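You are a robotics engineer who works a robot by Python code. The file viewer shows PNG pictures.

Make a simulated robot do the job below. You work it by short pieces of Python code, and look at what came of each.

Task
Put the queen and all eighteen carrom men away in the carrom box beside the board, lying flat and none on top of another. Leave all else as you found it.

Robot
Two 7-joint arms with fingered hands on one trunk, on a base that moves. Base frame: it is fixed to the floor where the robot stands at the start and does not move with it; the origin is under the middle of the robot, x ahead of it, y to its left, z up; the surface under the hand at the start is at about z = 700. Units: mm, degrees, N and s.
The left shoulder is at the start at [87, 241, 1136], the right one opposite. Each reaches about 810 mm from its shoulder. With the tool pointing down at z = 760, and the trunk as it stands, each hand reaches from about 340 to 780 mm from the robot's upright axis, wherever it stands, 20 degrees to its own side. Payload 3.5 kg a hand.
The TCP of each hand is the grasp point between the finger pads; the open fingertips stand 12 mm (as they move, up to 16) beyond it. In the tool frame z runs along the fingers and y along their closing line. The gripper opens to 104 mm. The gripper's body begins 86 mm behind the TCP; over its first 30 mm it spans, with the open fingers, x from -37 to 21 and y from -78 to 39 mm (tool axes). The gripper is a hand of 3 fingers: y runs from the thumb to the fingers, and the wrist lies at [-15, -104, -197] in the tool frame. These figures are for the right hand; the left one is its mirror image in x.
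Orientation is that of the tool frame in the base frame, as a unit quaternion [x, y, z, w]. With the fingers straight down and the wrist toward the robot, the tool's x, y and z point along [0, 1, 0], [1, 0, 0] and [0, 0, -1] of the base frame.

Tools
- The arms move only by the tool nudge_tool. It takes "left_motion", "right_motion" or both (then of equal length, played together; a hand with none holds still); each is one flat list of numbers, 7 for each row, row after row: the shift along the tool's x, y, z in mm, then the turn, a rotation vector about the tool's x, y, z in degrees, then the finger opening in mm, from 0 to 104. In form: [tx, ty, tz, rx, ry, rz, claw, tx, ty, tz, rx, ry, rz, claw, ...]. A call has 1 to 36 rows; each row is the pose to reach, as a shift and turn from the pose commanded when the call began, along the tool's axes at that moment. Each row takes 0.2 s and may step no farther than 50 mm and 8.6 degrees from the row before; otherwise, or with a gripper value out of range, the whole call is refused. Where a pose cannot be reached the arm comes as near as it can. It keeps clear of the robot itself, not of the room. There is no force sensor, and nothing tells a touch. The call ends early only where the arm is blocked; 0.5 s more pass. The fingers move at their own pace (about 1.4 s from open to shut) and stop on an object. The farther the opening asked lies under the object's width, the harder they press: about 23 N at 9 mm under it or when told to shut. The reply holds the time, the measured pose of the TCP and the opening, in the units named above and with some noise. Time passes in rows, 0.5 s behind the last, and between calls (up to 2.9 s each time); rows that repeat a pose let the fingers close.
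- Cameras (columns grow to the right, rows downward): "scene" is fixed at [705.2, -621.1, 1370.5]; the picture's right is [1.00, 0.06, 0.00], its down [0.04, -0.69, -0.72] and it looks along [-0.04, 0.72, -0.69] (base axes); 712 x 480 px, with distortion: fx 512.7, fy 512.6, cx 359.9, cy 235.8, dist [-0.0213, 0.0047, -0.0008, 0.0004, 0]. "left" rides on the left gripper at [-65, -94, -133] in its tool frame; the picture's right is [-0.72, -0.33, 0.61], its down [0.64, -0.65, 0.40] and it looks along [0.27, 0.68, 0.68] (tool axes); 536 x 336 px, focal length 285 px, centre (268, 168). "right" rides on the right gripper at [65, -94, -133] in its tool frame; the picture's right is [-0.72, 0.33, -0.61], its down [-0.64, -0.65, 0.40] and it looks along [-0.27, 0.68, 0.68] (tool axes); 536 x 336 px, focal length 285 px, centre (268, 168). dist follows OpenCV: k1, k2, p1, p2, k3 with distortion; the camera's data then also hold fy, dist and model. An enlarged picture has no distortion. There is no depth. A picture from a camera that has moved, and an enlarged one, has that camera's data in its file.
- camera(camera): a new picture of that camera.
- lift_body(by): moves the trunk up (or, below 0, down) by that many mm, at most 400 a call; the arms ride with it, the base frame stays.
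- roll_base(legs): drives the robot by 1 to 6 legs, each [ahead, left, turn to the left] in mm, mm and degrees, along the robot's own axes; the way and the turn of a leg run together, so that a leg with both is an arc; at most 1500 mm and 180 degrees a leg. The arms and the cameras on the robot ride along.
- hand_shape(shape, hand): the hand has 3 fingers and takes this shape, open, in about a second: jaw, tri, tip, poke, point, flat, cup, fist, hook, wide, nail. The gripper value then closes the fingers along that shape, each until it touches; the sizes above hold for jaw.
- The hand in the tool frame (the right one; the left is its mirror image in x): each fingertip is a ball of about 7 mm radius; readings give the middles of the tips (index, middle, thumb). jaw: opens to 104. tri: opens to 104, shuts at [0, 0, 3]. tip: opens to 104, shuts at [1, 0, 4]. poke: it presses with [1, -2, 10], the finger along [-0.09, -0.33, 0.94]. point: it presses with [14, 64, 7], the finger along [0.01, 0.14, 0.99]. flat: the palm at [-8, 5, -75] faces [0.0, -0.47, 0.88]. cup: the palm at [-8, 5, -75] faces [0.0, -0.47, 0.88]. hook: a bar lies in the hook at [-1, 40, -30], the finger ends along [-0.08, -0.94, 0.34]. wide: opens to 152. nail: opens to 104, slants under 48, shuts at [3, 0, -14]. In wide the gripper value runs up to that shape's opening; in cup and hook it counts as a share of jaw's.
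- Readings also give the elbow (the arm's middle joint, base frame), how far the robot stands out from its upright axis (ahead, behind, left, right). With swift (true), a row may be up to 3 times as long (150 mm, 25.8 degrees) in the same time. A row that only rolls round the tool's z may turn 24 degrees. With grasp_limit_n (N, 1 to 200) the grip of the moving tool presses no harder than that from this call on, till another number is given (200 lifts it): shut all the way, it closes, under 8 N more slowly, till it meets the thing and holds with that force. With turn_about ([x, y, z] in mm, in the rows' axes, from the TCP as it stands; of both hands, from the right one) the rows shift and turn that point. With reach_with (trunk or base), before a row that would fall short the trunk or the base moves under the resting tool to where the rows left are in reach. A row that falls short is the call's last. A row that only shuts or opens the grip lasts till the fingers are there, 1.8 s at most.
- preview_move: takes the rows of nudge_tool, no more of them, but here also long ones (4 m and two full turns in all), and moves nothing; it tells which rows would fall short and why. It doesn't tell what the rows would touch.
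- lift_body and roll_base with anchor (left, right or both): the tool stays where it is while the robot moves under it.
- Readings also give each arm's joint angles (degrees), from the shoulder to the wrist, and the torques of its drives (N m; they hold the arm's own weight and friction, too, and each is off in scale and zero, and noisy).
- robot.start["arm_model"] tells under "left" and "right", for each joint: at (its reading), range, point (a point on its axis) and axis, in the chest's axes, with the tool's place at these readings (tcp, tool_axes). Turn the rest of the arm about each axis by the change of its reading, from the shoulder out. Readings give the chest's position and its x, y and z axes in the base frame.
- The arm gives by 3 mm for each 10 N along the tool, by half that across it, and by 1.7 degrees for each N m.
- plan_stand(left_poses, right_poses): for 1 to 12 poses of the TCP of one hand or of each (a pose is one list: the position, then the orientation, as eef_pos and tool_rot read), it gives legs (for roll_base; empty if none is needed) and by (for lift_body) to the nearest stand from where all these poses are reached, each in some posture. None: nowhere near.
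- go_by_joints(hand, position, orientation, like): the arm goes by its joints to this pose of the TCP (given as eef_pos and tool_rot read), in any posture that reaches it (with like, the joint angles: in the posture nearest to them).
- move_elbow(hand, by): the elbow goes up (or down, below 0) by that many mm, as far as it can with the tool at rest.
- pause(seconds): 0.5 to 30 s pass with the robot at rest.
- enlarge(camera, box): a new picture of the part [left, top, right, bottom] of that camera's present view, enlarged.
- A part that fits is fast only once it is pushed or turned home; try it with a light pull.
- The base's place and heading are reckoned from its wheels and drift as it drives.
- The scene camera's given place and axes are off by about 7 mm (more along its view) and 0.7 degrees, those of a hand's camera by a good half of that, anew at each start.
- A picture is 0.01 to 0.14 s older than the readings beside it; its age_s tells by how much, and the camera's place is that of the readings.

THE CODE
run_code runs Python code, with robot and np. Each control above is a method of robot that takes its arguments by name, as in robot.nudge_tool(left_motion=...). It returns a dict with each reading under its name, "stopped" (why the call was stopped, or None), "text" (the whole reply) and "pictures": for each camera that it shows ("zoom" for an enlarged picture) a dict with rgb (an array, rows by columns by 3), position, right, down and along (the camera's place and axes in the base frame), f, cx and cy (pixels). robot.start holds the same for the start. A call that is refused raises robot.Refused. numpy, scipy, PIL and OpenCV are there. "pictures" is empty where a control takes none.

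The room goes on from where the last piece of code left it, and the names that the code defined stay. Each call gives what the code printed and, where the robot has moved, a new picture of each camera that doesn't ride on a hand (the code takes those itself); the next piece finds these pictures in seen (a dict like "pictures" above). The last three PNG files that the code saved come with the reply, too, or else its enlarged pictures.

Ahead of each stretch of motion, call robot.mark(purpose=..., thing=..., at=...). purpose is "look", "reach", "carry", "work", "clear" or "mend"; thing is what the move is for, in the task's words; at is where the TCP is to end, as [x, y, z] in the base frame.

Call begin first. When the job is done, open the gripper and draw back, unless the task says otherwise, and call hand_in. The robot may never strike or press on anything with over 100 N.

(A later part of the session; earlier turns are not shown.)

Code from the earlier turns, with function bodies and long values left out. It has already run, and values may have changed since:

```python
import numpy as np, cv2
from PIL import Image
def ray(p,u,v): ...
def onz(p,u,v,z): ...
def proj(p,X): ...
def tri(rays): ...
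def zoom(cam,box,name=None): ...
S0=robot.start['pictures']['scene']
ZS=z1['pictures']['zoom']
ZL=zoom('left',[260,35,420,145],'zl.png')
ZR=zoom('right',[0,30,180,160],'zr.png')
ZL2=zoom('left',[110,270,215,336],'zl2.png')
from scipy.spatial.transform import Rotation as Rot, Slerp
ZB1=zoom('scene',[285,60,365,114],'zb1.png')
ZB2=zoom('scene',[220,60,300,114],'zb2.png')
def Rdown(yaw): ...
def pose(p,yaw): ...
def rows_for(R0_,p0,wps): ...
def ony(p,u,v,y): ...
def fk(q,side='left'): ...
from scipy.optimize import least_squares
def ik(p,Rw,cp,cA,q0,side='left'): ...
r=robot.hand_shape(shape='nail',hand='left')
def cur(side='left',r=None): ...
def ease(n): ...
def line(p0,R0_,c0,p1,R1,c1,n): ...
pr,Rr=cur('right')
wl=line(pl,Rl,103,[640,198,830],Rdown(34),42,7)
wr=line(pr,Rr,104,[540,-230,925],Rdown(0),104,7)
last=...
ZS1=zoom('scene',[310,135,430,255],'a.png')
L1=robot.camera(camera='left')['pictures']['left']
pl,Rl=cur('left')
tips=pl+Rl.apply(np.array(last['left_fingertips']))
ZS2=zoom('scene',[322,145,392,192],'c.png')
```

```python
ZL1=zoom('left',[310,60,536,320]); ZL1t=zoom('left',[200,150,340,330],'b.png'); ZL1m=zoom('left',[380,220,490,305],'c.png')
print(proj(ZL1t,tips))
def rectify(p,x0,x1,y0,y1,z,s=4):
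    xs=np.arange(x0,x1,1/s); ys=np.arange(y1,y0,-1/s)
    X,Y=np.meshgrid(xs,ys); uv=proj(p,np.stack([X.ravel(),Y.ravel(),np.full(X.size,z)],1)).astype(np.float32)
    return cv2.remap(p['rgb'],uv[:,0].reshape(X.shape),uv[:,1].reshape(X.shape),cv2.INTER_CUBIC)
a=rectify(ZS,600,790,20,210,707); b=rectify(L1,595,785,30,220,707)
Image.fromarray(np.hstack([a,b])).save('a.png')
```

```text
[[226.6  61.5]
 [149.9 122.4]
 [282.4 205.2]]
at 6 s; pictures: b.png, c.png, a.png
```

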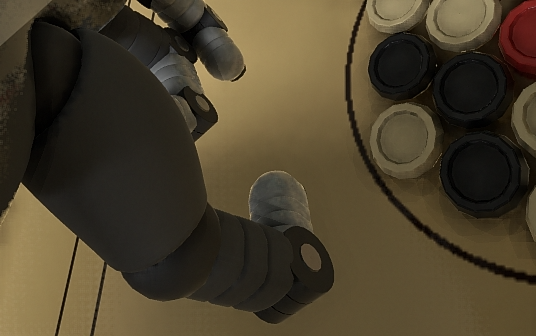

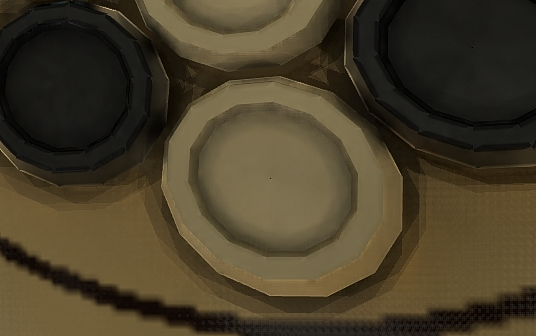

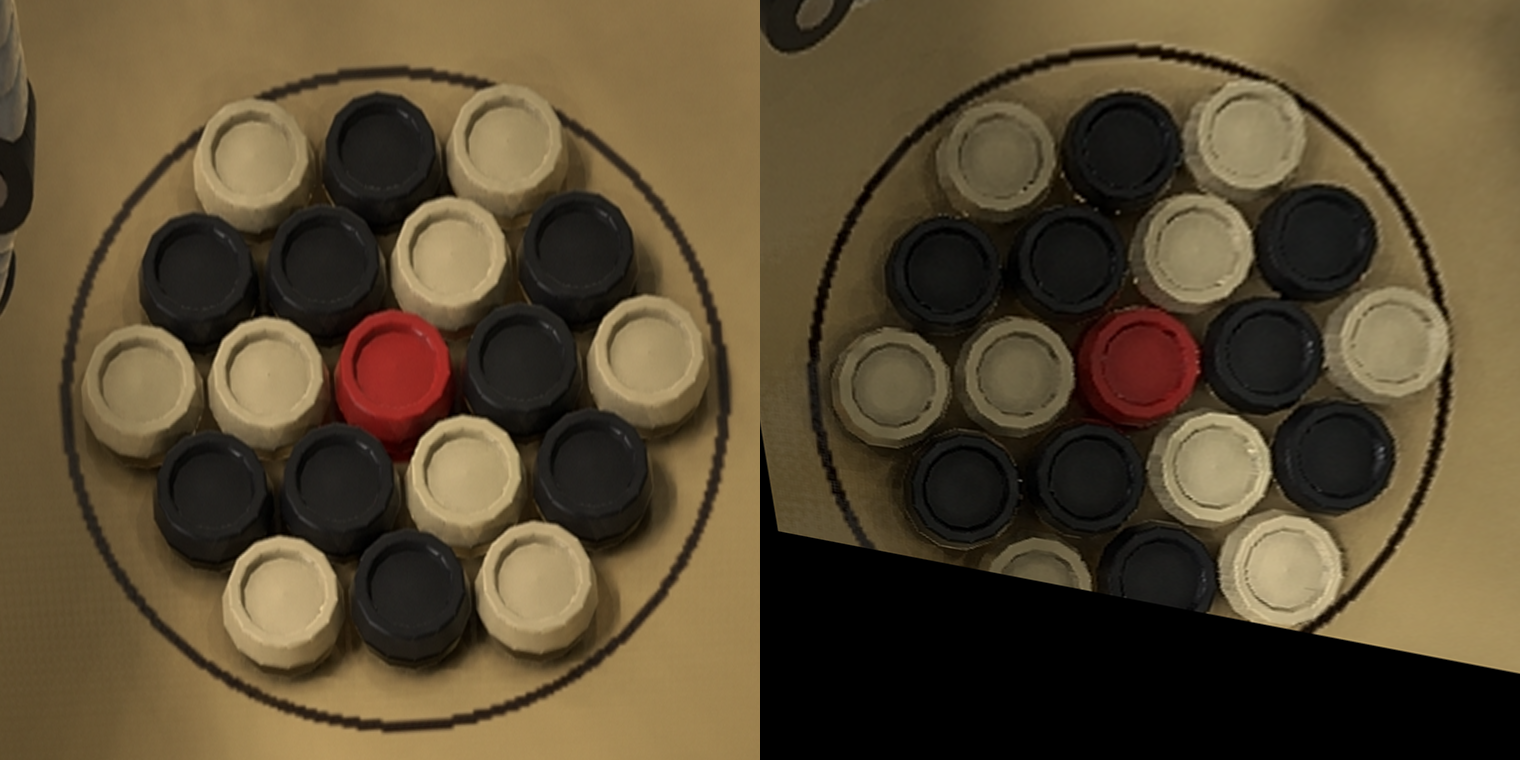

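```python
from scipy import ndimage as ndi
def ringscore(img,s,r):
    g=np.log(img.astype(np.float32).mean(2)+8); g=cv2.GaussianBlur(g,(0,0),0.3*s)
    gx=cv2.Sobel(g,cv2.CV_32F,1,0); gy=cv2.Sobel(g,cv2.CV_32F,0,1)
    m=np.hypot(gx,gy)+1e-6; w=np.minimum(m,0.25)/m**2
    c2=(gx*gx-gy*gy)*w; s2=2*gx*gy*w
    n=int((r+2)*s); yy,xx=np.mgrid[-n:n+1,-n:n+1]; rr=np.hypot(xx,yy)+1e-6
    k=np.exp(-0.5*((rr/s-r)/0.45)**2); k/=k.sum()
    return cv2.filter2D(c2,-1,(k*(xx*xx-yy*yy)/rr**2).astype(np.float32))+cv2.filter2D(s2,-1,(k*2*xx*yy/rr**2).astype(np.float32))
def refine(p,guess,z,win=4,r=10.3,s=4):
    out=[];sc=[]
    for g in guess:
        x0,y1=g[0]-25,g[1]+25
        im=rectify(p,x0,x0+50,y1-50,y1,z,s)
        S=ringscore(im,s,r); c=25*s; w=int(win*s)
        sub=S[c-w:c+w+1,c-w:c+w+1]; i,j=np.unravel_index(sub.argmax(),sub.shape)
        out.append([x0+(c-w+j)/s,y1-(c-w+i)/s]); sc.append(sub.max())
    return np.array(out),np.array(sc)
HEX=np.array([[i+0.5*j,j*np.sqrt(3)/2] for j in range(2,-3,-1) for i in range(-2,3) if abs(i+j)<=2])
def lattice(c,a,d):
    a=np.radians(a); return np.array(c)+d*HEX@np.array([[np.cos(a),np.sin(a)],[-np.sin(a),np.cos(a)]])
gS=lattice([698.3,116.5],3.3,31.7); gL=lattice([690,129],4.7,31.3)
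for r_ in (9.8,10.1,10.4,10.7): print(r_,refine(ZS,gS,707,r=r_)[1].mean()*100,refine(ZL1,gL,707,r=r_)[1][:16].mean()*100)
mS,scS=refine(ZS,gS,707); mL,scL=refine(ZL1,gL,707)
mL0,scL0=refine(ZL,lattice([687.3,128],5,31.6),707); mR0,scR0=refine(ZR,lattice([689.6,126.6],4.3,31.5),707)
print(np.c_[mS,mS-gS,scS*100,mL,mL-gL,scL*100]); print(np.c_[mL0-gL,scL0*100,mR0-gL,scR0*100])
```

```text
9.8 11.857239 15.141858
10.1 12.497713 15.357132
10.4 14.057425 15.843985
10.7 14.750189 16.650051
[[663.  171.5  -0.5   2.   13.7 655.4 181.2   1.    0.8  15.4]
 [695.1 170.8   0.   -0.5  13.4 686.3 182.5   0.8  -0.5  14.4]
 [726.5 175.4  -0.2   2.2  12.7 716.  183.6  -0.8  -2.   11.1]
 [649.5 140.7   0.2  -0.5  13.2 641.5 151.4   0.5  -0.8  17.2]
 [681.6 142.7   0.8  -0.2  14.3 673.7 155.2   1.5   0.5  17.2]
 [712.3 146.8  -0.2   2.   14.1 704.6 157.5   1.2   0.2  12.9]
 [744.4 146.1   0.2  -0.5  13.2 733.8 159.9  -0.8   0.   12.8]
 [635.  115.1   0.    2.2  15.1 628.4 123.9   0.8   0.   19.2]
 [666.7 116.9   0.    2.2  13.8 659.8 126.4   1.    0.   17.3]
 [698.  118.5  -0.2   2.   13.4 690.5 128.5   0.5  -0.5  14.6]
 [730.4 118.1   0.5  -0.2  13.9 722.9 132.1   1.8   0.5  14.7]
 [761.8 122.4   0.2   2.2  14.6 753.9 134.6   1.5   0.5  12.6]
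 [653.7  86.1   1.2  -0.2  13.4 646.7  97.6   1.2  -0.5  20.8]
 [684.8  87.9   0.8  -0.2  13.2 677.4 101.2   0.8   0.5  17.8]
 [716.2  92.3   0.5   2.2  13.4 709.3 103.3   1.5   0.   15.4]
 [748.1  91.6   0.8  -0.2  13.3 740.5 106.6   1.5   0.8  14.6]
 [670.3  62.1   0.5   2.2  13.1 667.   74.9   3.8   2.5   6. ]
 [702.7  61.7   1.2  -0.   13.4 695.2  78.5   0.8   3.5  13.4]
 [733.6  66.    0.5   2.5  13.4 727.1  77.5   1.5   0.   15. ]]
[[ 0.7 -0.2 11.8  2.5 -4.3  7. ]
 [-1.8  0.2 13.1 -1.3 -2.8 12.7]
 [-1.5  0.4 10.6  0.4 -1.  11.4]
 [-2.  -0.  13.6 -1.  -2.7 14.2]
 [-2.   0.2 13.  -0.8 -2.6 14. ]
 [ 1.3 -0.2 11.7 -0.1 -2.3 11.4]
 [-1.2  0.3 13.9 -0.6 -3.3 12.6]
 [ 0.5 -0.9 13.6 -0.6 -2.7 14.9]
 [ 1.  -0.7 12.6 -0.4 -2.9 12.5]
 [ 1.3 -0.8 11.  -0.6 -2.9 13.9]
 [-1.4  0.2 12.8 -3.4 -2.9 13.5]
 [ 1.9 -0.4 10.8  0.3 -5.8 10.2]
 [-2.  -0.8 13.8 -1.4 -3.3 14.1]
 [-1.9 -0.3 13.  -0.9 -3.5 13.5]
 [ 1.6 -0.9 10.6  0.  -2.2 12.1]
 [-1.1  0.  12.9 -0.8 -3.9 12.1]
 [ 1.1 -1.7 12.3 -0.5 -4.1 13.4]
 [-1.6 -0.7 13.4 -0.5 -2.8 13.3]
 [ 1.9 -1.1 11.6 -0.  -3.7 10.9]]
at 6 s; pictures: none, as the robot has not moved
```

```python
Zm=zoom('scene',[348,222,408,252],'a.png')
Zt=zoom('left',[245,230,325,330],'b.png'); Zi=zoom('left',[200,140,280,200],'c.png')
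print(proj(Zt,tips),proj(Zi,tips),Zt['f'],Zi['f'],Zm['f'])
```

```text
[[ 143.  -158.1]
 [   4.9  -48.5]
 [ 243.5  100.5]] [[311.6 240.5]
 [ 81.5 423.1]
 [479.1 671.5]] 957.7 1596.2 6084.9
at 6 s; pictures: a.png, b.png, c.png
```

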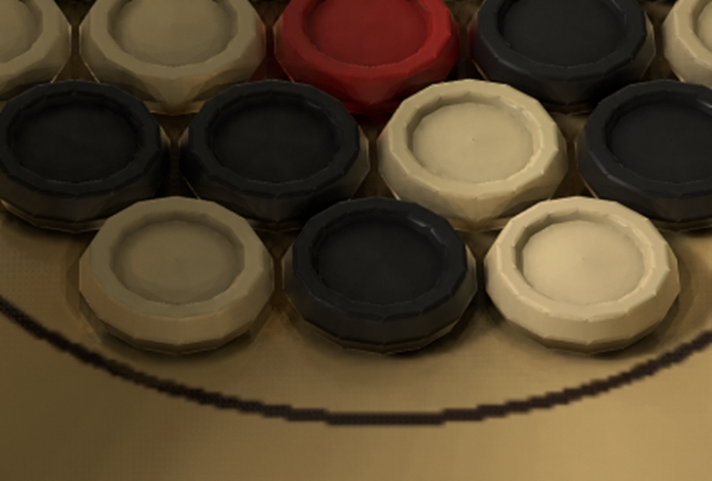

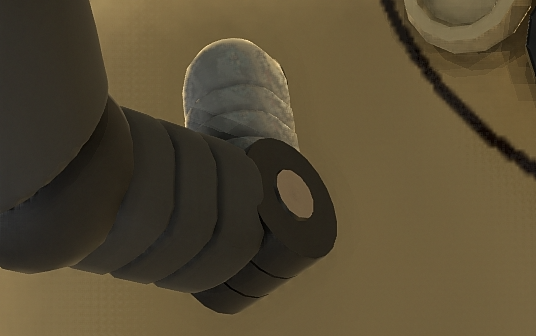

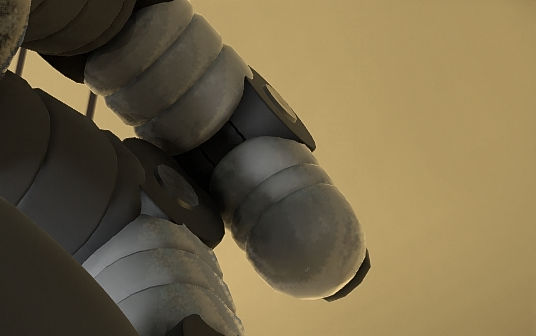

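```python
def corr(p,d):
    # d: shift (3) along the camera's own axes, rotation vector (3, deg) about them
    A=np.stack([p['right'],p['down'],p['along']],1).astype(float)
    U,_,Vt=np.linalg.svd(A); A=U@Vt
    B=A@Rot.from_rotvec(d[3:],degrees=True).as_matrix()
    q=dict(p); q['position']=np.array(p['position'])+A@d[:3]; q['right'],q['down'],q['along']=B.T
    return q
gS=lattice([698.3,116.3],3.3,31.7); gL=lattice([691,129],4.7,31.3)
mS,scS=refine(ZS,gS,707,win=1.25,r=10.9); mL,scL=refine(ZL1,gL,707,win=2,r=10.9)
mL0,_=refine(ZL,lattice([686.5,128.3],5,31.6),707,win=1.5,r=10.9); mR0,_=refine(ZR,lattice([689.2,126.2],4.3,31.5),707,win=1.5,r=10.9)
print(np.c_[mS-gS,scS*100,mL-gL,scL*100])
def topx(p,m,z=707): return proj(p,np.c_[m,np.full(len(m),z)])
oS,oL,oL0,oR0=topx(ZS,mS),topx(ZL1,mL),topx(ZL,mL0),topx(ZR,mR0)
okL=[0,1,2,3,4,5,6,7,8,9,10,11,12,13,14,15,18]; okR=[1,2,3,4,5,6,7,8,9,10,11,12,13,14,15,16,17,18]
def res(x):
    dS,dL,dR=x[:6],x[6:12],x[12:18]; c=x[18:20]; a,d,z=x[20:23]; bo=x[23:26]; h0=x[26:29]; h1=x[29:32]
    P=np.c_[lattice(c,a,d),np.full(19,z)]
    P0=P+np.r_[bo[:2],0]; P0[:,:2]+=np.radians(bo[2])*np.c_[-P[:,1],P[:,0]]
    def e(p,dd,X,o,sig): 
        q=corr(p,dd); X=np.atleast_2d(X); dist=(X-q['position'])@q['along']
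        return ((proj(q,X)-o)*dist[:,None]/p['f']/sig).ravel()
    return np.r_[e(ZS,dS,P,oS,.4),e(ZL1,dL,P[okL]+h1,oL[okL],.4),e(ZL,dL,P0+h0,oL0,.7),e(ZR,dR,P0[okR],oR0[okR],.7),
        e(ZS2,dS,tips[[0,2]]-h1,np.array([[478,182],[228,263]]),.7),e(Zi,dL,tips[0],np.array([305,238]),.4),e(Zt,dL,tips[2],np.array([236,90]),.4),
        dS[:3]/[5,5,8],dS[3:]/.5,dL[:3]/2.5,dL[3:]/.3,dR[:3]/2.5,dR[3:]/.3,bo/[2,2,.15],h0/.8,h1/.6]
x0=np.zeros(32); x0[18:23]=[690,129,4,31.5,707]
sol=least_squares(res,x0,loss='soft_l1'); x=sol.x
np.set_printoptions(precision=2,suppress=True)
print(x, np.sqrt(np.mean(sol.fun**2))); sd=np.sqrt(np.diag(np.linalg.inv(sol.jac.T@sol.jac))); print(sd)
dS,dL=x[:6],x[6:12]
for n,a,b in (('thumb knuckle near side',(ZS2,137,285),(Zt,295,193)),('thumb tip',(ZS2,228,263),(Zt,236,90)),('index tip',(ZS2,478,182),(Zi,305,238)),('index knuckle near side',(ZS2,568,157),(Zi,281,104)),('index nail',(ZS2,472,223),(Zi,352,287))):
    X,er=tri([ray(corr(a[0],dS),*a[1:]),ray(corr(b[0],dL),*b[1:])]); print(n,Rl.inv().apply(X-pl),er)
```

```text
[[ 1.  -0.2 15.4 -0.5  0.5 16.1]
 [ 0.5 -0.2 13.   0.   0.8 16.8]
 [ 0.8 -0.5 15.5 -1.8 -1.2 13.4]
 [ 0.5 -0.2 14.  -0.2  0.2 19.3]
 [ 0.8 -0.2 14.5  0.   0.2 18.9]
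 [ 1.2 -0.2 15.9 -0.2  0.2 13.1]
 [ 0.  -0.5 13.1 -2.  -0.8 14.6]
 [ 1.2 -0.2 15.2 -0.5  0.  17.7]
 [ 1.2 -0.2 16.3 -0.2  0.  16.9]
 [ 1.  -0.2 15.4  0.   0.2 15.7]
 [ 0.8 -0.2 14.5  0.2  0.2 16.3]
 [ 0.8 -0.5 16.1  0.   0.5 12.9]
 [ 1.   0.  14.3  0.  -0.2 21.4]
 [ 1.   0.  13.8  0.2  0.  19.2]
 [ 1.  -0.2 15.5  0.2  0.3 15. ]
 [ 0.8 -0.2 13.3  0.2  0.3 17.3]
 [ 1.2 -0.2 15.1  2.   2.   6.2]
 [ 1.2 -0.2 14.3 -1.2  2.  11.1]
 [ 1.2 -0.2 14.4  0.2  0.  14.9]]
[ -0.43  -4.76   1.61   0.04  -0.42  -1.07   1.36   1.03  -3.23   0.18
  -0.06   0.22  -0.49   1.74  -0.17   0.13   0.02  -0.03 690.49 127.03
   4.66  31.9  704.85  -0.56  -0.31  -0.01  -0.22  -0.1   -0.26   0.04
   0.07   0.13] 0.7865224318260509
[3.66 3.58 5.31 0.2  0.2  0.21 0.63 0.76 1.47 0.19 0.19 0.21 1.94 2.05
 1.72 0.26 0.23 0.23 0.88 1.17 0.21 0.17 1.47 1.44 1.47 0.11 0.8  0.77
 0.79 0.59 0.59 0.59]
thumb knuckle near side [ -7.07 -49.27 -21.68] [np.float64(0.0866075267152002), np.float64(0.08660752671518131)]
thumb tip [ -0.17 -26.85 -13.81] [np.float64(0.6766949643764782), np.float64(0.6766949643765642)]
index tip [ -0.54  28.57 -13.57] [np.float64(0.4197149567186696), np.float64(0.41971495671868997)]
index knuckle near side [ -6.04  45.55 -16.81] [np.float64(0.562119458358146), np.float64(0.5621194583580933)]
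index nail [ 2.52 29.18 -1.6 ] [np.float64(0.4965990001755905), np.float64(0.4965990001756961)]
at 6 s; pictures: none, as the robot has not moved
```

```python
PACK=lattice(x[18:20],x[20],x[21])
RM=15.6; RF=7.0
def segs(c,yaw,op):
    u=np.array([np.cos(np.radians(yaw)),np.sin(np.radians(yaw))]); t=op/2+7
    return [(c+u*t,c+u*(t+18)),(c-u*t,c-u*(t+21))]
def segd(P,a,b):
    ab=b-a; t=np.clip((P-a)@ab/(ab@ab),0,1); v=P-(a+t[:,None]*ab); return np.linalg.norm(v,axis=1),v
def clear(P,c,yaw,op):
    if len(P)==0: return 99
    return min(segd(P,a,b)[0].min() for a,b in segs(c,yaw,op))-RM-RF
def simpush(P,c0,c1,yaw,op):
    P=P.copy(); n=max(1,int(np.linalg.norm(c1-c0)/0.7))
    for k in range(1,n+1):
        c=c0+(c1-c0)*k/n
        for it in range(12):
            mv=0
            for a,b in segs(c,yaw,op):
                d,v=segd(P,a,b); o=np.maximum(RM+RF-d,0); P+=v/d[:,None]*o[:,None]; mv+=o.sum()
            D=P[:,None]-P[None]; d=np.linalg.norm(D,axis=2)+np.eye(len(P))*99; o=np.maximum(2*RM-0.2-d,0)
            P+=(D/d[...,None]*o[...,None]).sum(1)*0.5; mv+=o.sum()
            if mv<0.02: break
    return P
def options(P,op=41,yaws=range(-50,61,3),marg=2.0,yaw0=25):
    out=[]
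    for i in range(len(P)):
        O=np.delete(P,i,0)
        for yaw in yaws:
            cl=clear(O,P[i],yaw,op)
            if cl>=marg: out.append((abs(yaw-yaw0)*0.04-min(cl,6)*0.4,i,yaw,0,0.,cl)); continue
            if cl<-12: continue
            nrm=np.array([-np.sin(np.radians(yaw)),np.cos(np.radians(yaw))])
            for s in (1,-1):
                for D in np.arange(1,15,1.):
                    if clear(O,P[i]+s*D*nrm,yaw,op)>=marg:
                        out.append((2+D+abs(yaw-yaw0)*0.04,i,yaw,s,D,cl)); break
    return sorted(out)
P=PACK.copy(); hist=[]
while len(P):
    c,i,yaw,s,D,cl=options(P)[0]
    nrm=np.array([-np.sin(np.radians(yaw)),np.cos(np.radians(yaw))])
    Q=simpush(P,P[i]+s*D*nrm,P[i],yaw,41) if D else P
    print(len(P),P[i],yaw,s,D,round(cl,1),'target moved',np.linalg.norm(Q[i]-P[i]).round(1),'max',np.linalg.norm(Q-P,axis=1).max().round(1))
    P=np.delete(Q,i,0)
cA=np.array(last['chest axes']); cp0=np.array(last['chest position'])
print(ik([655,179,692],Rdown(34),cp0,cA,np.array(last['left_joint angles'])))
```

```text
19 [654.21 179.51] 34 1 9.0 -7.0 target moved 0.0 max 6.9
18 [720.35 185.26] -20 1 7.0 -4.4 target moved 0.0 max 4.8
17 [687.17 173.44] 7 1 3.0 -0.7 target moved 0.3 max 0.7
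16 [640.48 144.98] 31 1 11.0 -8.5 target moved 0.0 max 8.4
15 [626.88 110.49] 58 0 0.0 2.1 target moved 0.0 max 0.0
14 [731.99  66.69] 34 -1 5.0 -2.7 target moved 0.1 max 2.6
13 [738.18 156.14] -20 1 9.0 -6.7 target moved 0.0 max 6.7
12 [758.13 124.84] -50 0 0.0 2.1 target moved 0.0 max 0.0
11 [745.35  96.61] 58 -1 1.0 1.4 target moved 0.0 max 0.1
10 [664.42  61.95] -20 -1 9.0 -6.9 target moved 0.0 max 7.5
9 [643.5   93.57] -50 0 0.0 2.4 target moved 0.0 max 0.0
8 [698.19  73.69] 4 -1 4.0 -1.7 target moved 0.0 max 1.7
7 [719.29  97.3 ] 31 -1 5.0 -2.2 target moved 0.0 max 2.3
6 [672.99  95.84] -5 -1 1.0 1.6 target moved 0.0 max 0.0
5 [655.19 121.83] -50 0 0.0 5.3 target moved 0.0 max 0.0
4 [673.05 147.17] 58 0 0.0 5.1 target moved 0.0 max 0.0
3 [704.03 148.12] 19 0 0.0 5.5 target moved 0.0 max 0.0
2 [695.5  117.15] -35 0 0.0 6.3 target moved 0.0 max 0.0
1 [728.03 128.5 ] 25 0 0.0 99 target moved 0.0 max 0.0
(array([ 32.2 , -11.72, -18.77,  96.31, -34.41, -91.48,  45.69]), np.float64(0.0007357520904553456), array([312.52, 220.63, 792.12]))
at 6 s; pictures: none, as the robot has not moved
```

```python
robot.mark(purpose="reach",thing="carrom man",at=[649,187,703])
last=robot.move_elbow(hand='left',by=70); print(last['left_elbow'],last['left_joint angles'],last['left_eef_pos'],last['stopped'])
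pl,Rl=cur('left')
CMD=[pl.copy(),Rl,42.]
def go(wps,**kw):
    global last
    last=robot.nudge_tool(left_motion=rows_for(CMD[1],CMD[0],wps),**kw)
    CMD[:]=[np.array(wps[-1][0],float),wps[-1][1],wps[-1][2]]
    p,Rm=cur('left')
    print('t',last['time'],'stop',last['stopped'],'pos',p,'err',p-CMD[0],'roterr',(Rm*CMD[1].inv()).as_rotvec(degrees=True),'open',last['left_opening'],'\n  tips',last['left_fingertips'],'elbow',last['left_elbow'],'chest',last['chest position'],'\n  q',last['left_joint angles'],'tq',last['left_joint torques'])
    return last
go(line(*CMD,[649,187,703],Rdown(34.7),42,3))
def tipsw(r=None):
    r=r or last; p,Rm=cur('left',r); return p+Rm.apply(np.array(r['left_fingertips']))
A1=zoom('scene',[325,160,405,214],'a.png'); B1=zoom('left',[200,120,400,330],'b.png'); 
L2=robot.camera(camera='left')['pictures']['left']; Image.fromarray(L2['rgb']).resize((1072,672),Image.LANCZOS).save('c.png')
st1=last; print(tipsw(),proj(corr(A1,dS),tipsw()),proj(corr(B1,dL),tipsw()))
```

```text
[413.5, 381.1, 866.7] [59.2, 21.8, -54.8, 108.3, 11.0, -113.1, 82.9] [638.7, 197.3, 760.3] None
t 8.1 stop None pos [650.3 188.  703.9] err [1.3 1.  0.9] roterr [-0.05  0.15 -0.08] open 43.2 
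  tips [[-0.7, 28.6, -13.4], [8.7, -4.2, -47.6], [-1.2, -28.6, -15.5]] elbow [402.8, 370.5, 853.2] chest [180.6, 51.1, 1069.1] 
  q [55.9, 19.8, -58.2, 99.5, 7.3, -104.3, 85.5] tq [13.66, 0.23, 3.57, 4.55, -0.66, 0.14, 0.07]
[[674.27 203.68 717.22]
 [642.03 192.81 751.52]
 [627.49 170.78 719.48]] [[429.91 263.27]
 [286.69 165.1 ]
 [213.47 335.6 ]] [[180.42  98.45]
 [114.5  148.76]
 [226.25 218.6 ]]
at 8 s; pictures: scene, a.png, b.png, c.png
```

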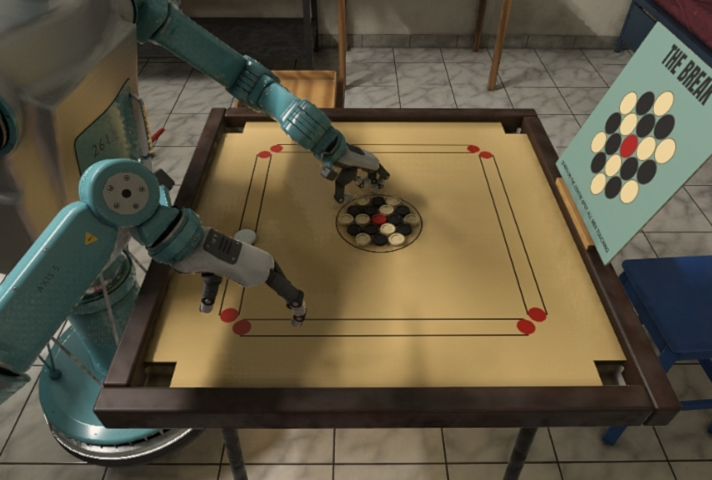

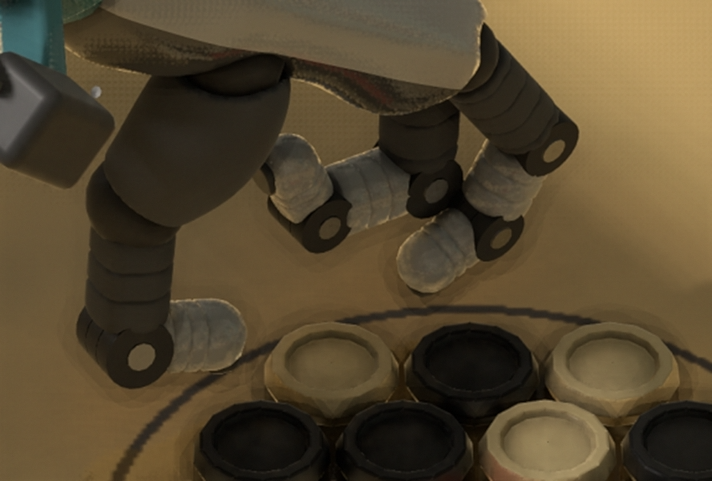

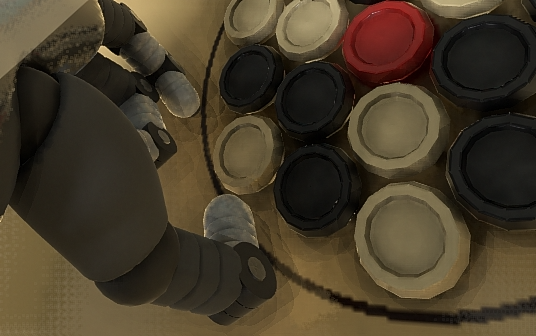

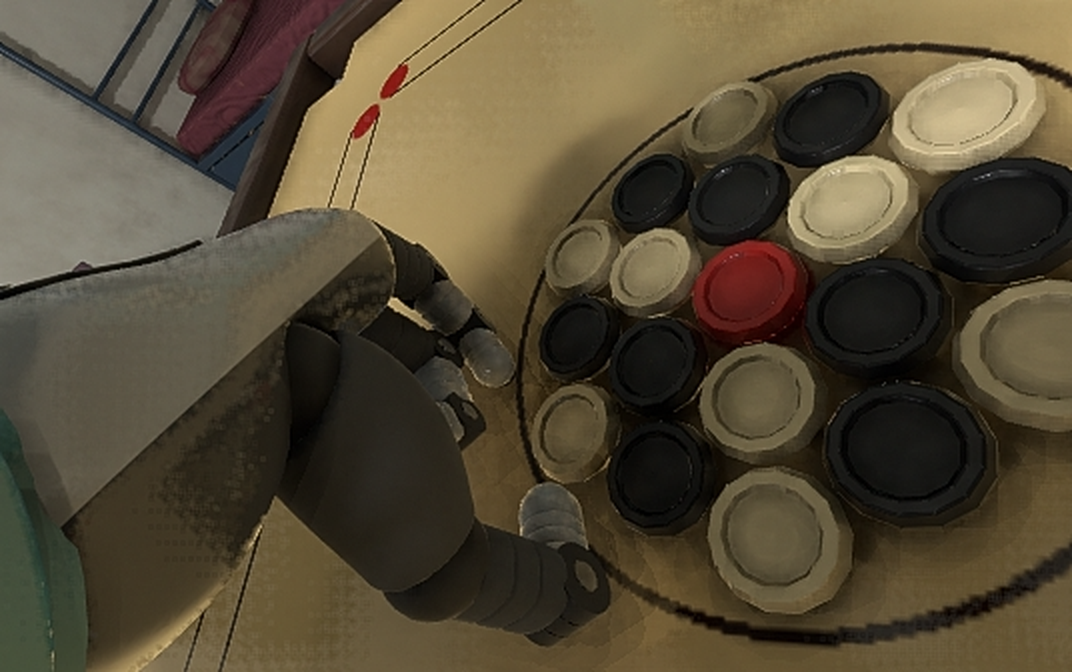

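```python
ZL2b=zoom('left',[250,20,536,320])
def rawpx(p,dd,guess,z,win=2):
    q=corr(p,dd); m,sc=refine(q,guess,z,win=win,r=10.9); return topx(q,m,z),m,sc
oL2,mL2,scL2=rawpx(ZL2b,dL,PACK,705,3)
print(np.c_[mL2-PACK,scL2*100])
oL1,mL1,scL1=rawpx(ZL1,dL,PACK,705,2); okL1=[i for i in okL if np.linalg.norm(mL1[i]-PACK[i])<1.2]
okL2=[0,1,2,3,4,5,6,7,8,9,10,11,12,13,14,15,18]
tips2=tipsw(st1)
def res(x):
    dS,dL,dR=x[:6],x[6:12],x[12:18]; c=x[18:20]; a,d,z=x[20:23]; bo=x[23:26]; h0=x[26:29]; h1=x[29:32]; h2=x[32:35]; r1=x[35:38]; r2=x[38:41]
    P=np.c_[lattice(c,a,d),np.full(19,z)]
    P0=P+np.r_[bo[:2],0]; P0[:,:2]+=np.radians(bo[2])*np.c_[-P[:,1],P[:,0]]
    def e(p,dd,X,o,sig): 
        q=corr(p,dd); X=np.atleast_2d(X); dist=(X-q['position'])@q['along']
        return ((proj(q,X)-o)*dist[:,None]/p['f']/sig).ravel()
    def hp(P,h,r,c): return Rot.from_rotvec(r,degrees=True).apply(P-c)+c+h
    return np.r_[e(ZS,dS,P,oS,.3),e(ZL1,dL,hp(P[okL1],h1,r1,tips[0]),oL1[okL1],.3),e(ZL2b,dL,hp(P[okL2],h2,r2,tips2[0]),oL2[okL2],.3),e(ZL,dL,P0+h0,oL0,.7),e(ZR,dR,P0[okR],oR0[okR],.7),
        e(ZS2,dS,tips[[0,2]]-h1,np.array([[478,182],[228,263]]),.5),e(A1,dS,tips2[[0,2]]-h2,np.array([[427,262],[211,335]]),.5),e(Zi,dL,tips[0],np.array([305,238]),.3),e(Zt,dL,tips[2],np.array([236,90]),.3),
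        dS[:3]/[5,5,8],dS[3:]/.5,dL[:3]/2.5,dL[3:]/.3,dR[:3]/2.5,dR[3:]/.3,bo/[2,2,.15],h0/.8,h1/.5,h2/.5,r1/.15,r2/.15]
sol=least_squares(res,np.r_[x[:32],np.zeros(9)],loss='soft_l1'); x=sol.x
print(x, np.sqrt(np.mean(sol.fun**2))); sd=np.sqrt(np.diag(np.linalg.inv(sol.jac.T@sol.jac))); print(sd)
dS,dL=x[:6],x[6:12]; PACK=lattice(x[18:20],x[20],x[21]); ZT_=x[22]
# centre circle on the board: height at which both cameras agree with the pack's centre
def circfit(p,z,angs):
    pts=[]; g=p['rgb'].astype(float).mean(2)
    for a in np.radians(angs):
        rr=np.arange(76,94,.2); uv=proj(p,np.c_[x[18]+rr*np.cos(a),x[19]+rr*np.sin(a),np.full(len(rr),z)])
        if uv.min()<1 or uv[:,0].max()>g.shape[1]-2 or uv[:,1].max()>g.shape[0]-2: continue
        v=ndi.gaussian_filter1d(ndi.map_coordinates(g,[uv[:,1],uv[:,0]],order=1),3); k=v.argmin(); pts.append([rr[k]*np.cos(a),rr[k]*np.sin(a)])
    pts=np.array(pts); s=least_squares(lambda c:np.linalg.norm(pts-c[:2],axis=1)-c[2],[0,0,84],loss='cauchy',f_scale=.3); return s.x,len(pts)
for z in (696,698,700):
    print(z,circfit(corr(ZS,dS),z,range(0,360,5)),circfit(corr(L1,dL),z,range(0,360,5)),circfit(corr(L2,dL),z,range(0,360,5)))
```

```text
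[[-0.25 -3.   14.92]
 [-0.5  -2.75 14.84]
 [-1.25 -2.5  15.06]
 [ 0.5  -0.75 17.36]
 [-0.75 -2.5  16.44]
 [-1.5  -2.5  13.31]
 [-1.75 -2.   14.13]
 [ 0.5  -0.75 18.46]
 [ 0.75 -0.75 18.23]
 [ 0.75 -0.75 15.67]
 [ 0.75 -0.5  14.65]
 [ 0.75 -0.5  13.14]
 [ 1.   -1.   20.89]
 [ 1.   -0.75 18.48]
 [ 0.5  -0.75 14.56]
 [ 1.5  -0.5  13.17]
 [ 1.25  2.75  9.41]
 [ 0.75 -0.75 17.73]
 [ 0.75 -0.75 13.17]]
[ -0.11  -3.55  -0.89   0.06  -0.43  -1.04   1.43   0.86  -3.82   0.18
  -0.11   0.31  -0.1    1.89  -0.18   0.12   0.05  -0.02 690.83 126.58
   4.65  31.99 704.18  -0.14   0.03  -0.02  -0.14  -0.08  -0.14  -0.24
   0.36   0.81   0.25  -0.36  -0.51   0.06  -0.04  -0.    -0.69   0.04
   0.12] 1.0356516233788298
[3.42 2.95 4.57 0.16 0.19 0.18 0.59 0.66 1.08 0.18 0.18 0.21 1.85 2.05
 1.69 0.26 0.23 0.23 0.61 0.85 0.21 0.14 1.15 1.32 1.45 0.11 0.77 0.76
 0.75 0.44 0.5  0.8  0.44 0.51 0.72 0.16 0.15 0.12 0.4  0.15 0.15]
696 (array([-0.52,  3.22, 83.9 ]), 72) (array([ 0.48,  1.29, 84.3 ]), 51) (array([ 1.18,  0.65, 84.36]), 46)
698 (array([-0.51,  1.05, 83.68]), 72) (array([-0.46,  0.89, 83.48]), 51) (array([-0.07, -0.11, 83.22]), 46)
700 (array([-0.48, -1.18, 83.41]), 72) (array([-1.46,  0.54, 82.64]), 51) (array([-1.2 , -0.63, 81.93]), 46)
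at 8 s; pictures: 042_zoom.png
```

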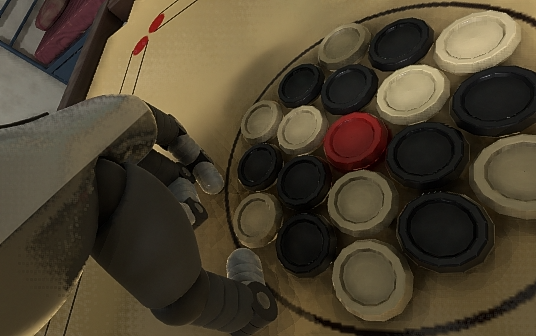

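```python
okL2=[3,7,8,9,10,11,12,13,14,15,18]
sol=least_squares(res,x,loss='soft_l1'); x=sol.x; print(x[:23],np.sqrt(np.mean(sol.fun**2)))
dS,dL=x[:6],x[6:12]; PACK=lattice(x[18:20],x[20],x[21]); print(PACK[0])
CMD[0]=CMD[0]+np.array([1.0,0.7,0.7])
Rw=Rdown(34.7); xt=Rw.apply([1,0,0]); tg=np.r_[PACK[0],0]+1.2*xt
robot.mark(purpose="reach",thing="carrom man",at=[float(tg[0]),float(tg[1]),691])
go([(tg+8.5*xt+[0,0,695],Rw,42),(tg+6*xt+[0,0,692.5],Rw,42),(tg+1*xt+[0,0,692.3],Rw,42),(tg+[0,0,691.2],Rw,42)])
print(tipsw())
A1=zoom('scene',[325,165,405,219],'a.png'); B1=zoom('left',[200,140,380,300],'b.png')
```

```text
[  0.12  -4.98   0.87   0.02  -0.44  -1.1    0.88   1.27  -2.73   0.23
   0.11   0.13  -0.05   2.09  -0.32   0.14   0.04  -0.05 690.84 126.77
   4.7   31.93 704.99] 0.7040712755765631
[654.49 179.26]
t 9.4 stop None pos [653.4 178.9 693.1] err [-0.4  -1.35  1.9 ] roterr [-0.15 -0.05 -0.08] open 43.0 
  tips [[-1.7, 27.4, -14.6], [8.7, -4.2, -47.6], [-1.2, -28.6, -15.5]] elbow [402.2, 361.8, 850.3] chest [180.1, 51.0, 1069.2] 
  q [55.6, 18.1, -58.8, 96.6, 6.0, -102.5, 85.9] tq [12.12, -0.23, 3.08, 3.7, -0.31, 0.27, 0.1]
[[676.9  193.11 707.68]
 [644.96 183.8  740.68]
 [630.53 161.71 708.63]]
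at 10 s; pictures: scene, a.png, b.png
```

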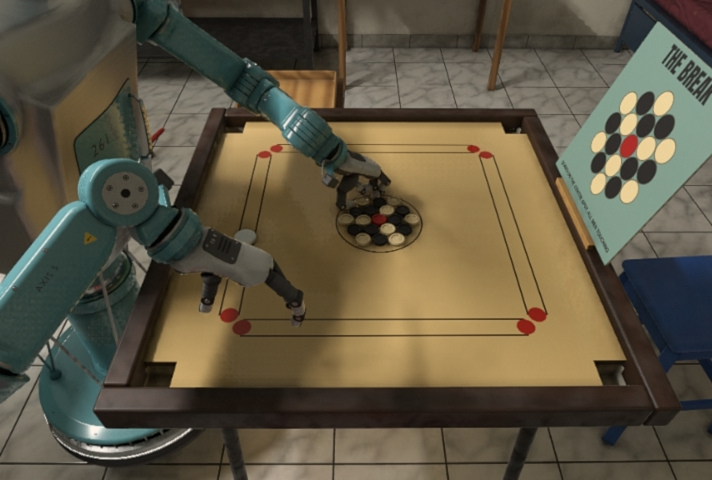

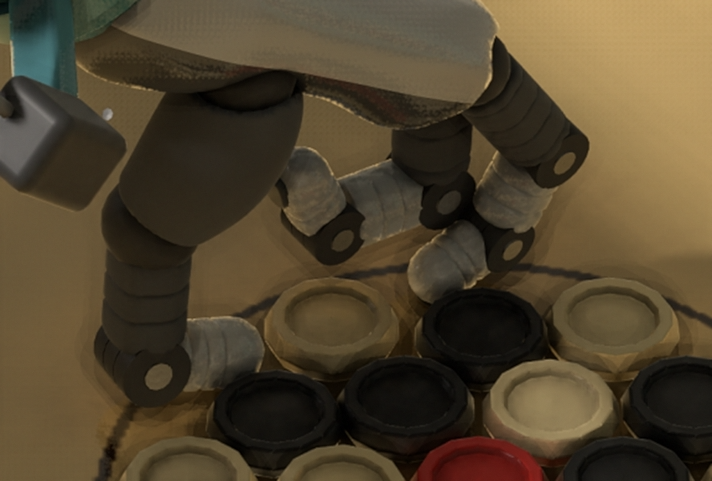

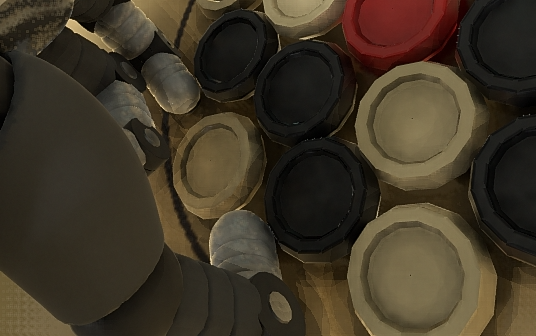

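```python
p=CMD[0].copy()
go([(p+[0,0,1.0],Rw,0)],grasp_limit_n=5)
print(tipsw())
A1=zoom('scene',[325,165,405,219],'a.png')
robot.mark(purpose="carry",thing="carrom man",at=[float(p[0]),float(p[1]),720])
go([(p+[0,0,8],Rw,0),(p+[0,0,16],Rw,0),(p+[0,0,28],Rw,0)])
A2=zoom('scene',[325,155,405,209],'b.png'); B1=zoom('left',[200,140,380,300],'c.png')
```

```text
t 10.4 stop None pos [653.8 179.8 693.4] err [-0.   -0.45  1.2 ] roterr [-0.05 -0.1  -0.08] open 30.9 
  tips [[-2.1, 20.9, -13.8], [8.7, -4.2, -47.6], [-1.2, -24.1, -15.1]] elbow [403.8, 362.4, 850.5] chest [180.4, 51.0, 1069.1] 
  q [55.7, 18.1, -58.8, 96.5, 6.0, -102.4, 85.9] tq [11.41, -0.71, 3.12, 3.68, 0.01, 0.03, -0.04]
[[672.17 189.96 707.22]
 [645.32 184.62 740.98]
 [634.62 165.14 708.48]]
t 11.5 stop None pos [652.4 179.5 719.4] err [-1.4  -0.75  0.2 ] roterr [-0.15  0.21 -0.08] open 24.8 
  tips [[-1.7, 18.4, -14.3], [9.0, -3.2, -53.8], [-2.3, -21.6, -15.2]] elbow [412.2, 360.0, 857.2] chest [180.6, 51.0, 1069.1] 
  q [57.3, 18.1, -57.2, 99.4, 7.4, -106.4, 84.3] tq [14.78, 0.18, 3.74, 4.43, -0.49, 0.02, 0.02]
at 11 s; pictures: scene, a.png, b.png, c.png
```

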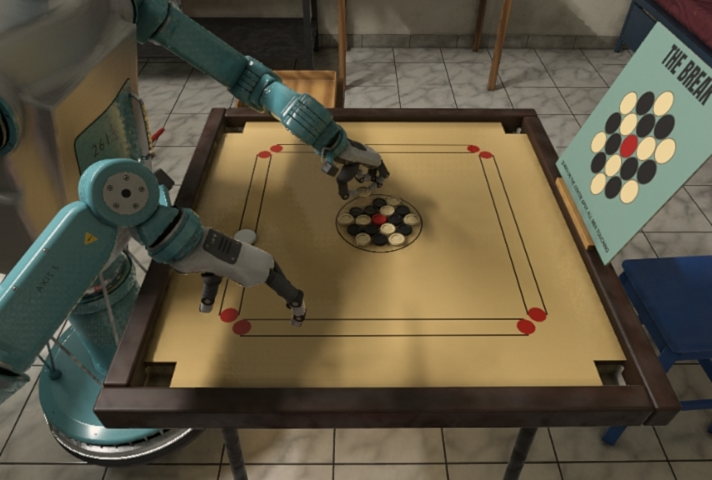

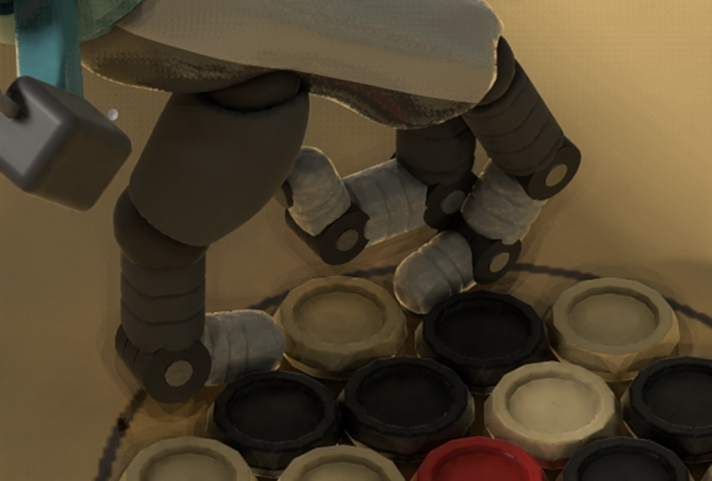

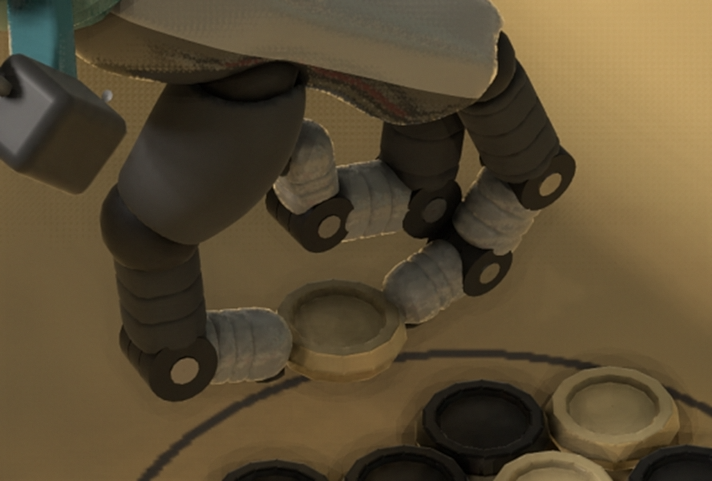

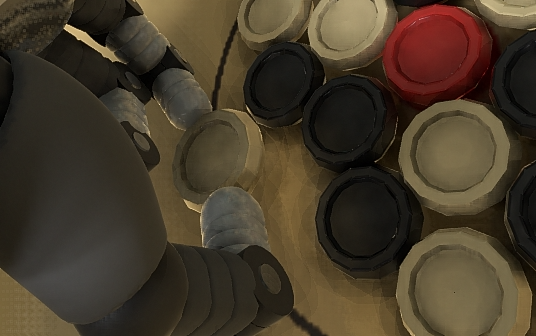

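```python
X,er=tri([ray(corr(ZB1,dS),446,428),ray(corr(ZL2,dL),311,226)]); print(X,er)
ZB3=zoom('scene',[225,55,355,125],'a.png')
for z in (665,675):
    print(z,[onz(corr(p_,dS),u,v,z) for p_,u,v in ((ZB1,457,96),(ZB1,446,428),(ZB2,240,96))])
for z in (630,640,650): print(z,onz(corr(ZB1,dS),433,186,z))
for z in (715,720): print(z,[onz(corr(S0,dS),u,v,z) for u,v in ((535,109),(211,108.5),(95,410))])
```

```text
[554.31 564.78 689.94] [np.float64(0.9798168592477926), np.float64(0.9798168592478674)]
665 [array([527.99, 828.47, 665.  ]), array([548.91, 609.84, 665.  ]), array([260.52, 803.83, 665.  ])]
675 [array([530.49, 808.06, 675.  ]), array([551.12, 592.52, 675.  ]), array([266.79, 783.77, 675.  ])]
630 [518.46 831.95 630.  ]
640 [520.97 812.47 640.  ]
650 [523.48 792.98 650.  ]
715 [array([1062.05,  566.14,  715.  ]), array([251.25, 493.39, 715.  ]), array([ 322.26, -308.3 ,  715.  ])]
720 [array([1059.34,  557.16,  720.  ]), array([254.7 , 484.96, 720.  ]), array([ 325.17, -310.64,  720.  ])]
at 11 s; pictures: a.png
```

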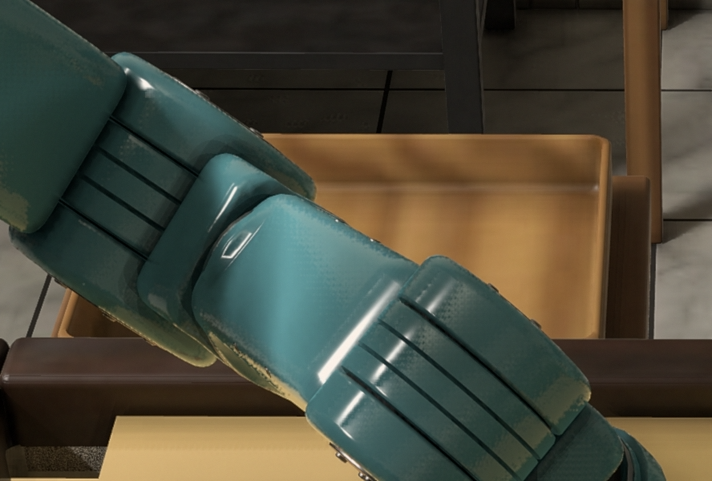

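```python
from scipy.interpolate import CubicSpline, PchipInterpolator
def path(keys,vmax=46,acc=16,v0=8,v1=6):
    # keys: (pos, yaw, claw); returns rows on a smooth curve with a ramped speed
    P=np.array([k[0] for k in keys],float); Y=np.array([k[1] for k in keys],float); C=np.array([k[2] for k in keys],float)
    t=np.r_[0,np.cumsum(np.linalg.norm(np.diff(P,axis=0),axis=1)+1e-3)]
    f=PchipInterpolator(t,np.c_[P,Y,C]); tt=np.linspace(0,t[-1],1500); F=f(tt)
    ds=np.maximum(np.linalg.norm(np.diff(F[:,:3],axis=0),axis=1),np.abs(np.diff(F[:,3]))*vmax/8.0); s=np.r_[0,np.cumsum(ds)]
    v=np.minimum(vmax,np.minimum(np.sqrt(v0**2+2*acc*s),np.sqrt(v1**2+2*acc*(s[-1]-s))))
    T=np.r_[0,np.cumsum(ds/(0.5*(v[1:]+v[:-1])))]; n=int(np.ceil(T[-1]))
    G=f(np.interp(np.arange(1,n+1)*T[-1]/n,T,tt))
    return [(g[:3],Rdown(g[3]),float(np.clip(g[4],0,104))) for g in G]
def yawof(Rw):
    y=Rw.apply([0,1,0]); return np.degrees(np.arctan2(y[1],y[0]))
def prev(wps): print(robot.preview_move(left_motion=rows_for(CMD[1],CMD[0],wps))['text'])
w=path([(CMD[0],34.7,0),([645,260,742],34.7,0),([570,480,748],34.7,0),([425,660,745],34.7,0)])
print(len(w),np.array([a[0] for a in w])); prev(w)
cA=np.array(last['chest axes']); cp0=np.array(last['chest position']); q=np.array(last['left_joint angles'])
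for a in w:
    q,e,el=ik(a[0],a[1],cp0,cA,q); print(q,round(e,1),el)
```

```text
15 [[652.95 193.81 724.14]
 [650.4  220.49 733.66]
 [644.99 260.08 742.  ]
 [636.63 302.18 744.12]
 [625.26 343.6  745.71]
 [611.48 384.3  746.86]
 [595.67 424.26 747.6 ]
 [578.05 463.47 747.96]
 [558.39 501.69 747.98]
 [535.4  538.   747.82]
 [509.55 572.33 747.47]
 [481.39 604.79 746.87]
 [453.63 633.3  746.06]
 [434.34 651.55 745.37]
 [425.   660.   745.  ]]
every row is in reach
left fingertips at the last pose, as now bent (base frame): [[443.0, 669.0, 758.0], [418.0, 665.0, 799.0], [410.0, 646.0, 759.0]]
[  57.22   20.15  -56.21  101.37    8.25 -106.71   83.58] 0.0 [406.63 373.15 858.18]
[  56.64   24.51  -54.09  105.24   10.27 -106.92   82.16] 0.0 [400.33 395.62 862.12]
[  55.04   31.1   -50.91  109.92   13.26 -105.84   80.39] 0.0 [386.42 428.34 868.4 ]
[  52.27   38.38  -47.54  113.75   16.39 -102.91   79.02] 0.0 [365.57 462.28 876.47]
[ 48.81  46.   -43.94 117.01  19.9  -99.01  78.09] 0.0 [340.75 494.72 888.92]
[ 44.58  54.11 -40.24 119.53  23.77 -93.85  77.73] 0.0 [312.82 525.05 907.47]
[ 39.54  62.98 -36.78 121.22  27.91 -87.05  78.23] 0.0 [283.28 552.44 934.55]
[ 33.93  73.1  -34.51 121.99  32.08 -78.06  80.18] 0.0 [255.08 575.39 973.65]
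[ 29.27  84.67 -35.72 121.91  35.38 -66.49  84.24] 0.0 [ 232.97  590.28 1026.14]
[ 27.4   95.78 -41.5  121.34  36.16 -53.94  89.52] 0.0 [ 218.06  593.51 1079.56]
[ 27.74 104.21 -49.44 120.22  34.03 -42.57  94.43] 0.0 [ 206.19  589.25 1119.49]
[ 29.73 109.97 -58.21 118.43  29.72 -32.9   98.85] 0.0 [ 193.99  583.32 1145.11]
[ 33.26 113.47 -66.88 116.13  24.57 -25.27 102.37] 0.0 [ 180.44  578.69 1158.43]
[ 36.5  115.12 -72.87 114.22  20.88 -20.71 104.29] 0.0 [ 169.83  576.24 1163.  ]
[ 38.25 115.78 -75.73 113.21  19.13 -18.65 105.08] 0.0 [ 164.4   575.2  1164.18]
at 11 s; pictures: scene
```

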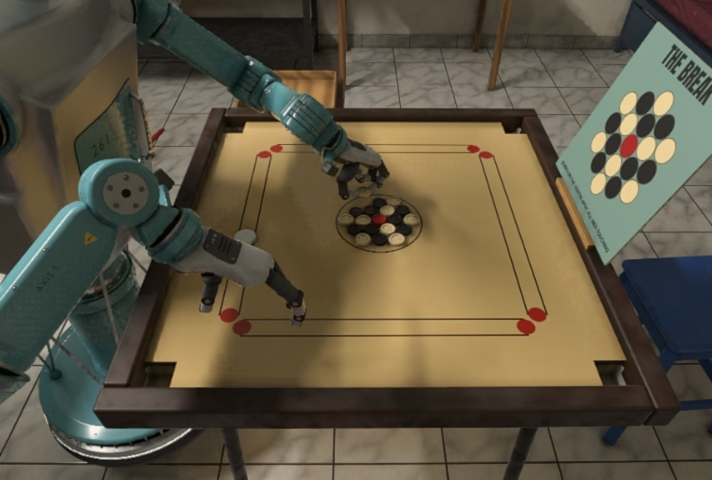

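```python
robot.mark(purpose="carry",thing="carrom man",at=[425,660,745])
go(w); st3=last
L3=robot.camera(camera='left')['pictures']['left']; Image.fromarray(L3['rgb']).resize((1072,672),Image.LANCZOS).save('a.png')
ZB4=zoom('scene',[225,40,355,125],'b.png'); ZP=zoom('scene',[320,180,440,260],'c.png')
```

```text
t 14.9 stop None pos [426.5 660.8 745.2] err [1.5 0.8 0.2] roterr [-0.25  0.26  0.02] open 24.7 
  tips [[-1.7, 18.4, -14.3], [9.6, -4.0, -57.8], [-2.3, -21.6, -15.2]] elbow [171.1, 571.6, 1169.1] chest [182.5, 50.8, 1068.5] 
  q [35.2, 116.4, -73.9, 112.8, 16.7, -17.5, 108.7] tq [1.73, 9.28, 3.58, -1.52, -0.06, -0.19, 0.0]
at 15 s; pictures: scene, a.png, b.png, c.png
```

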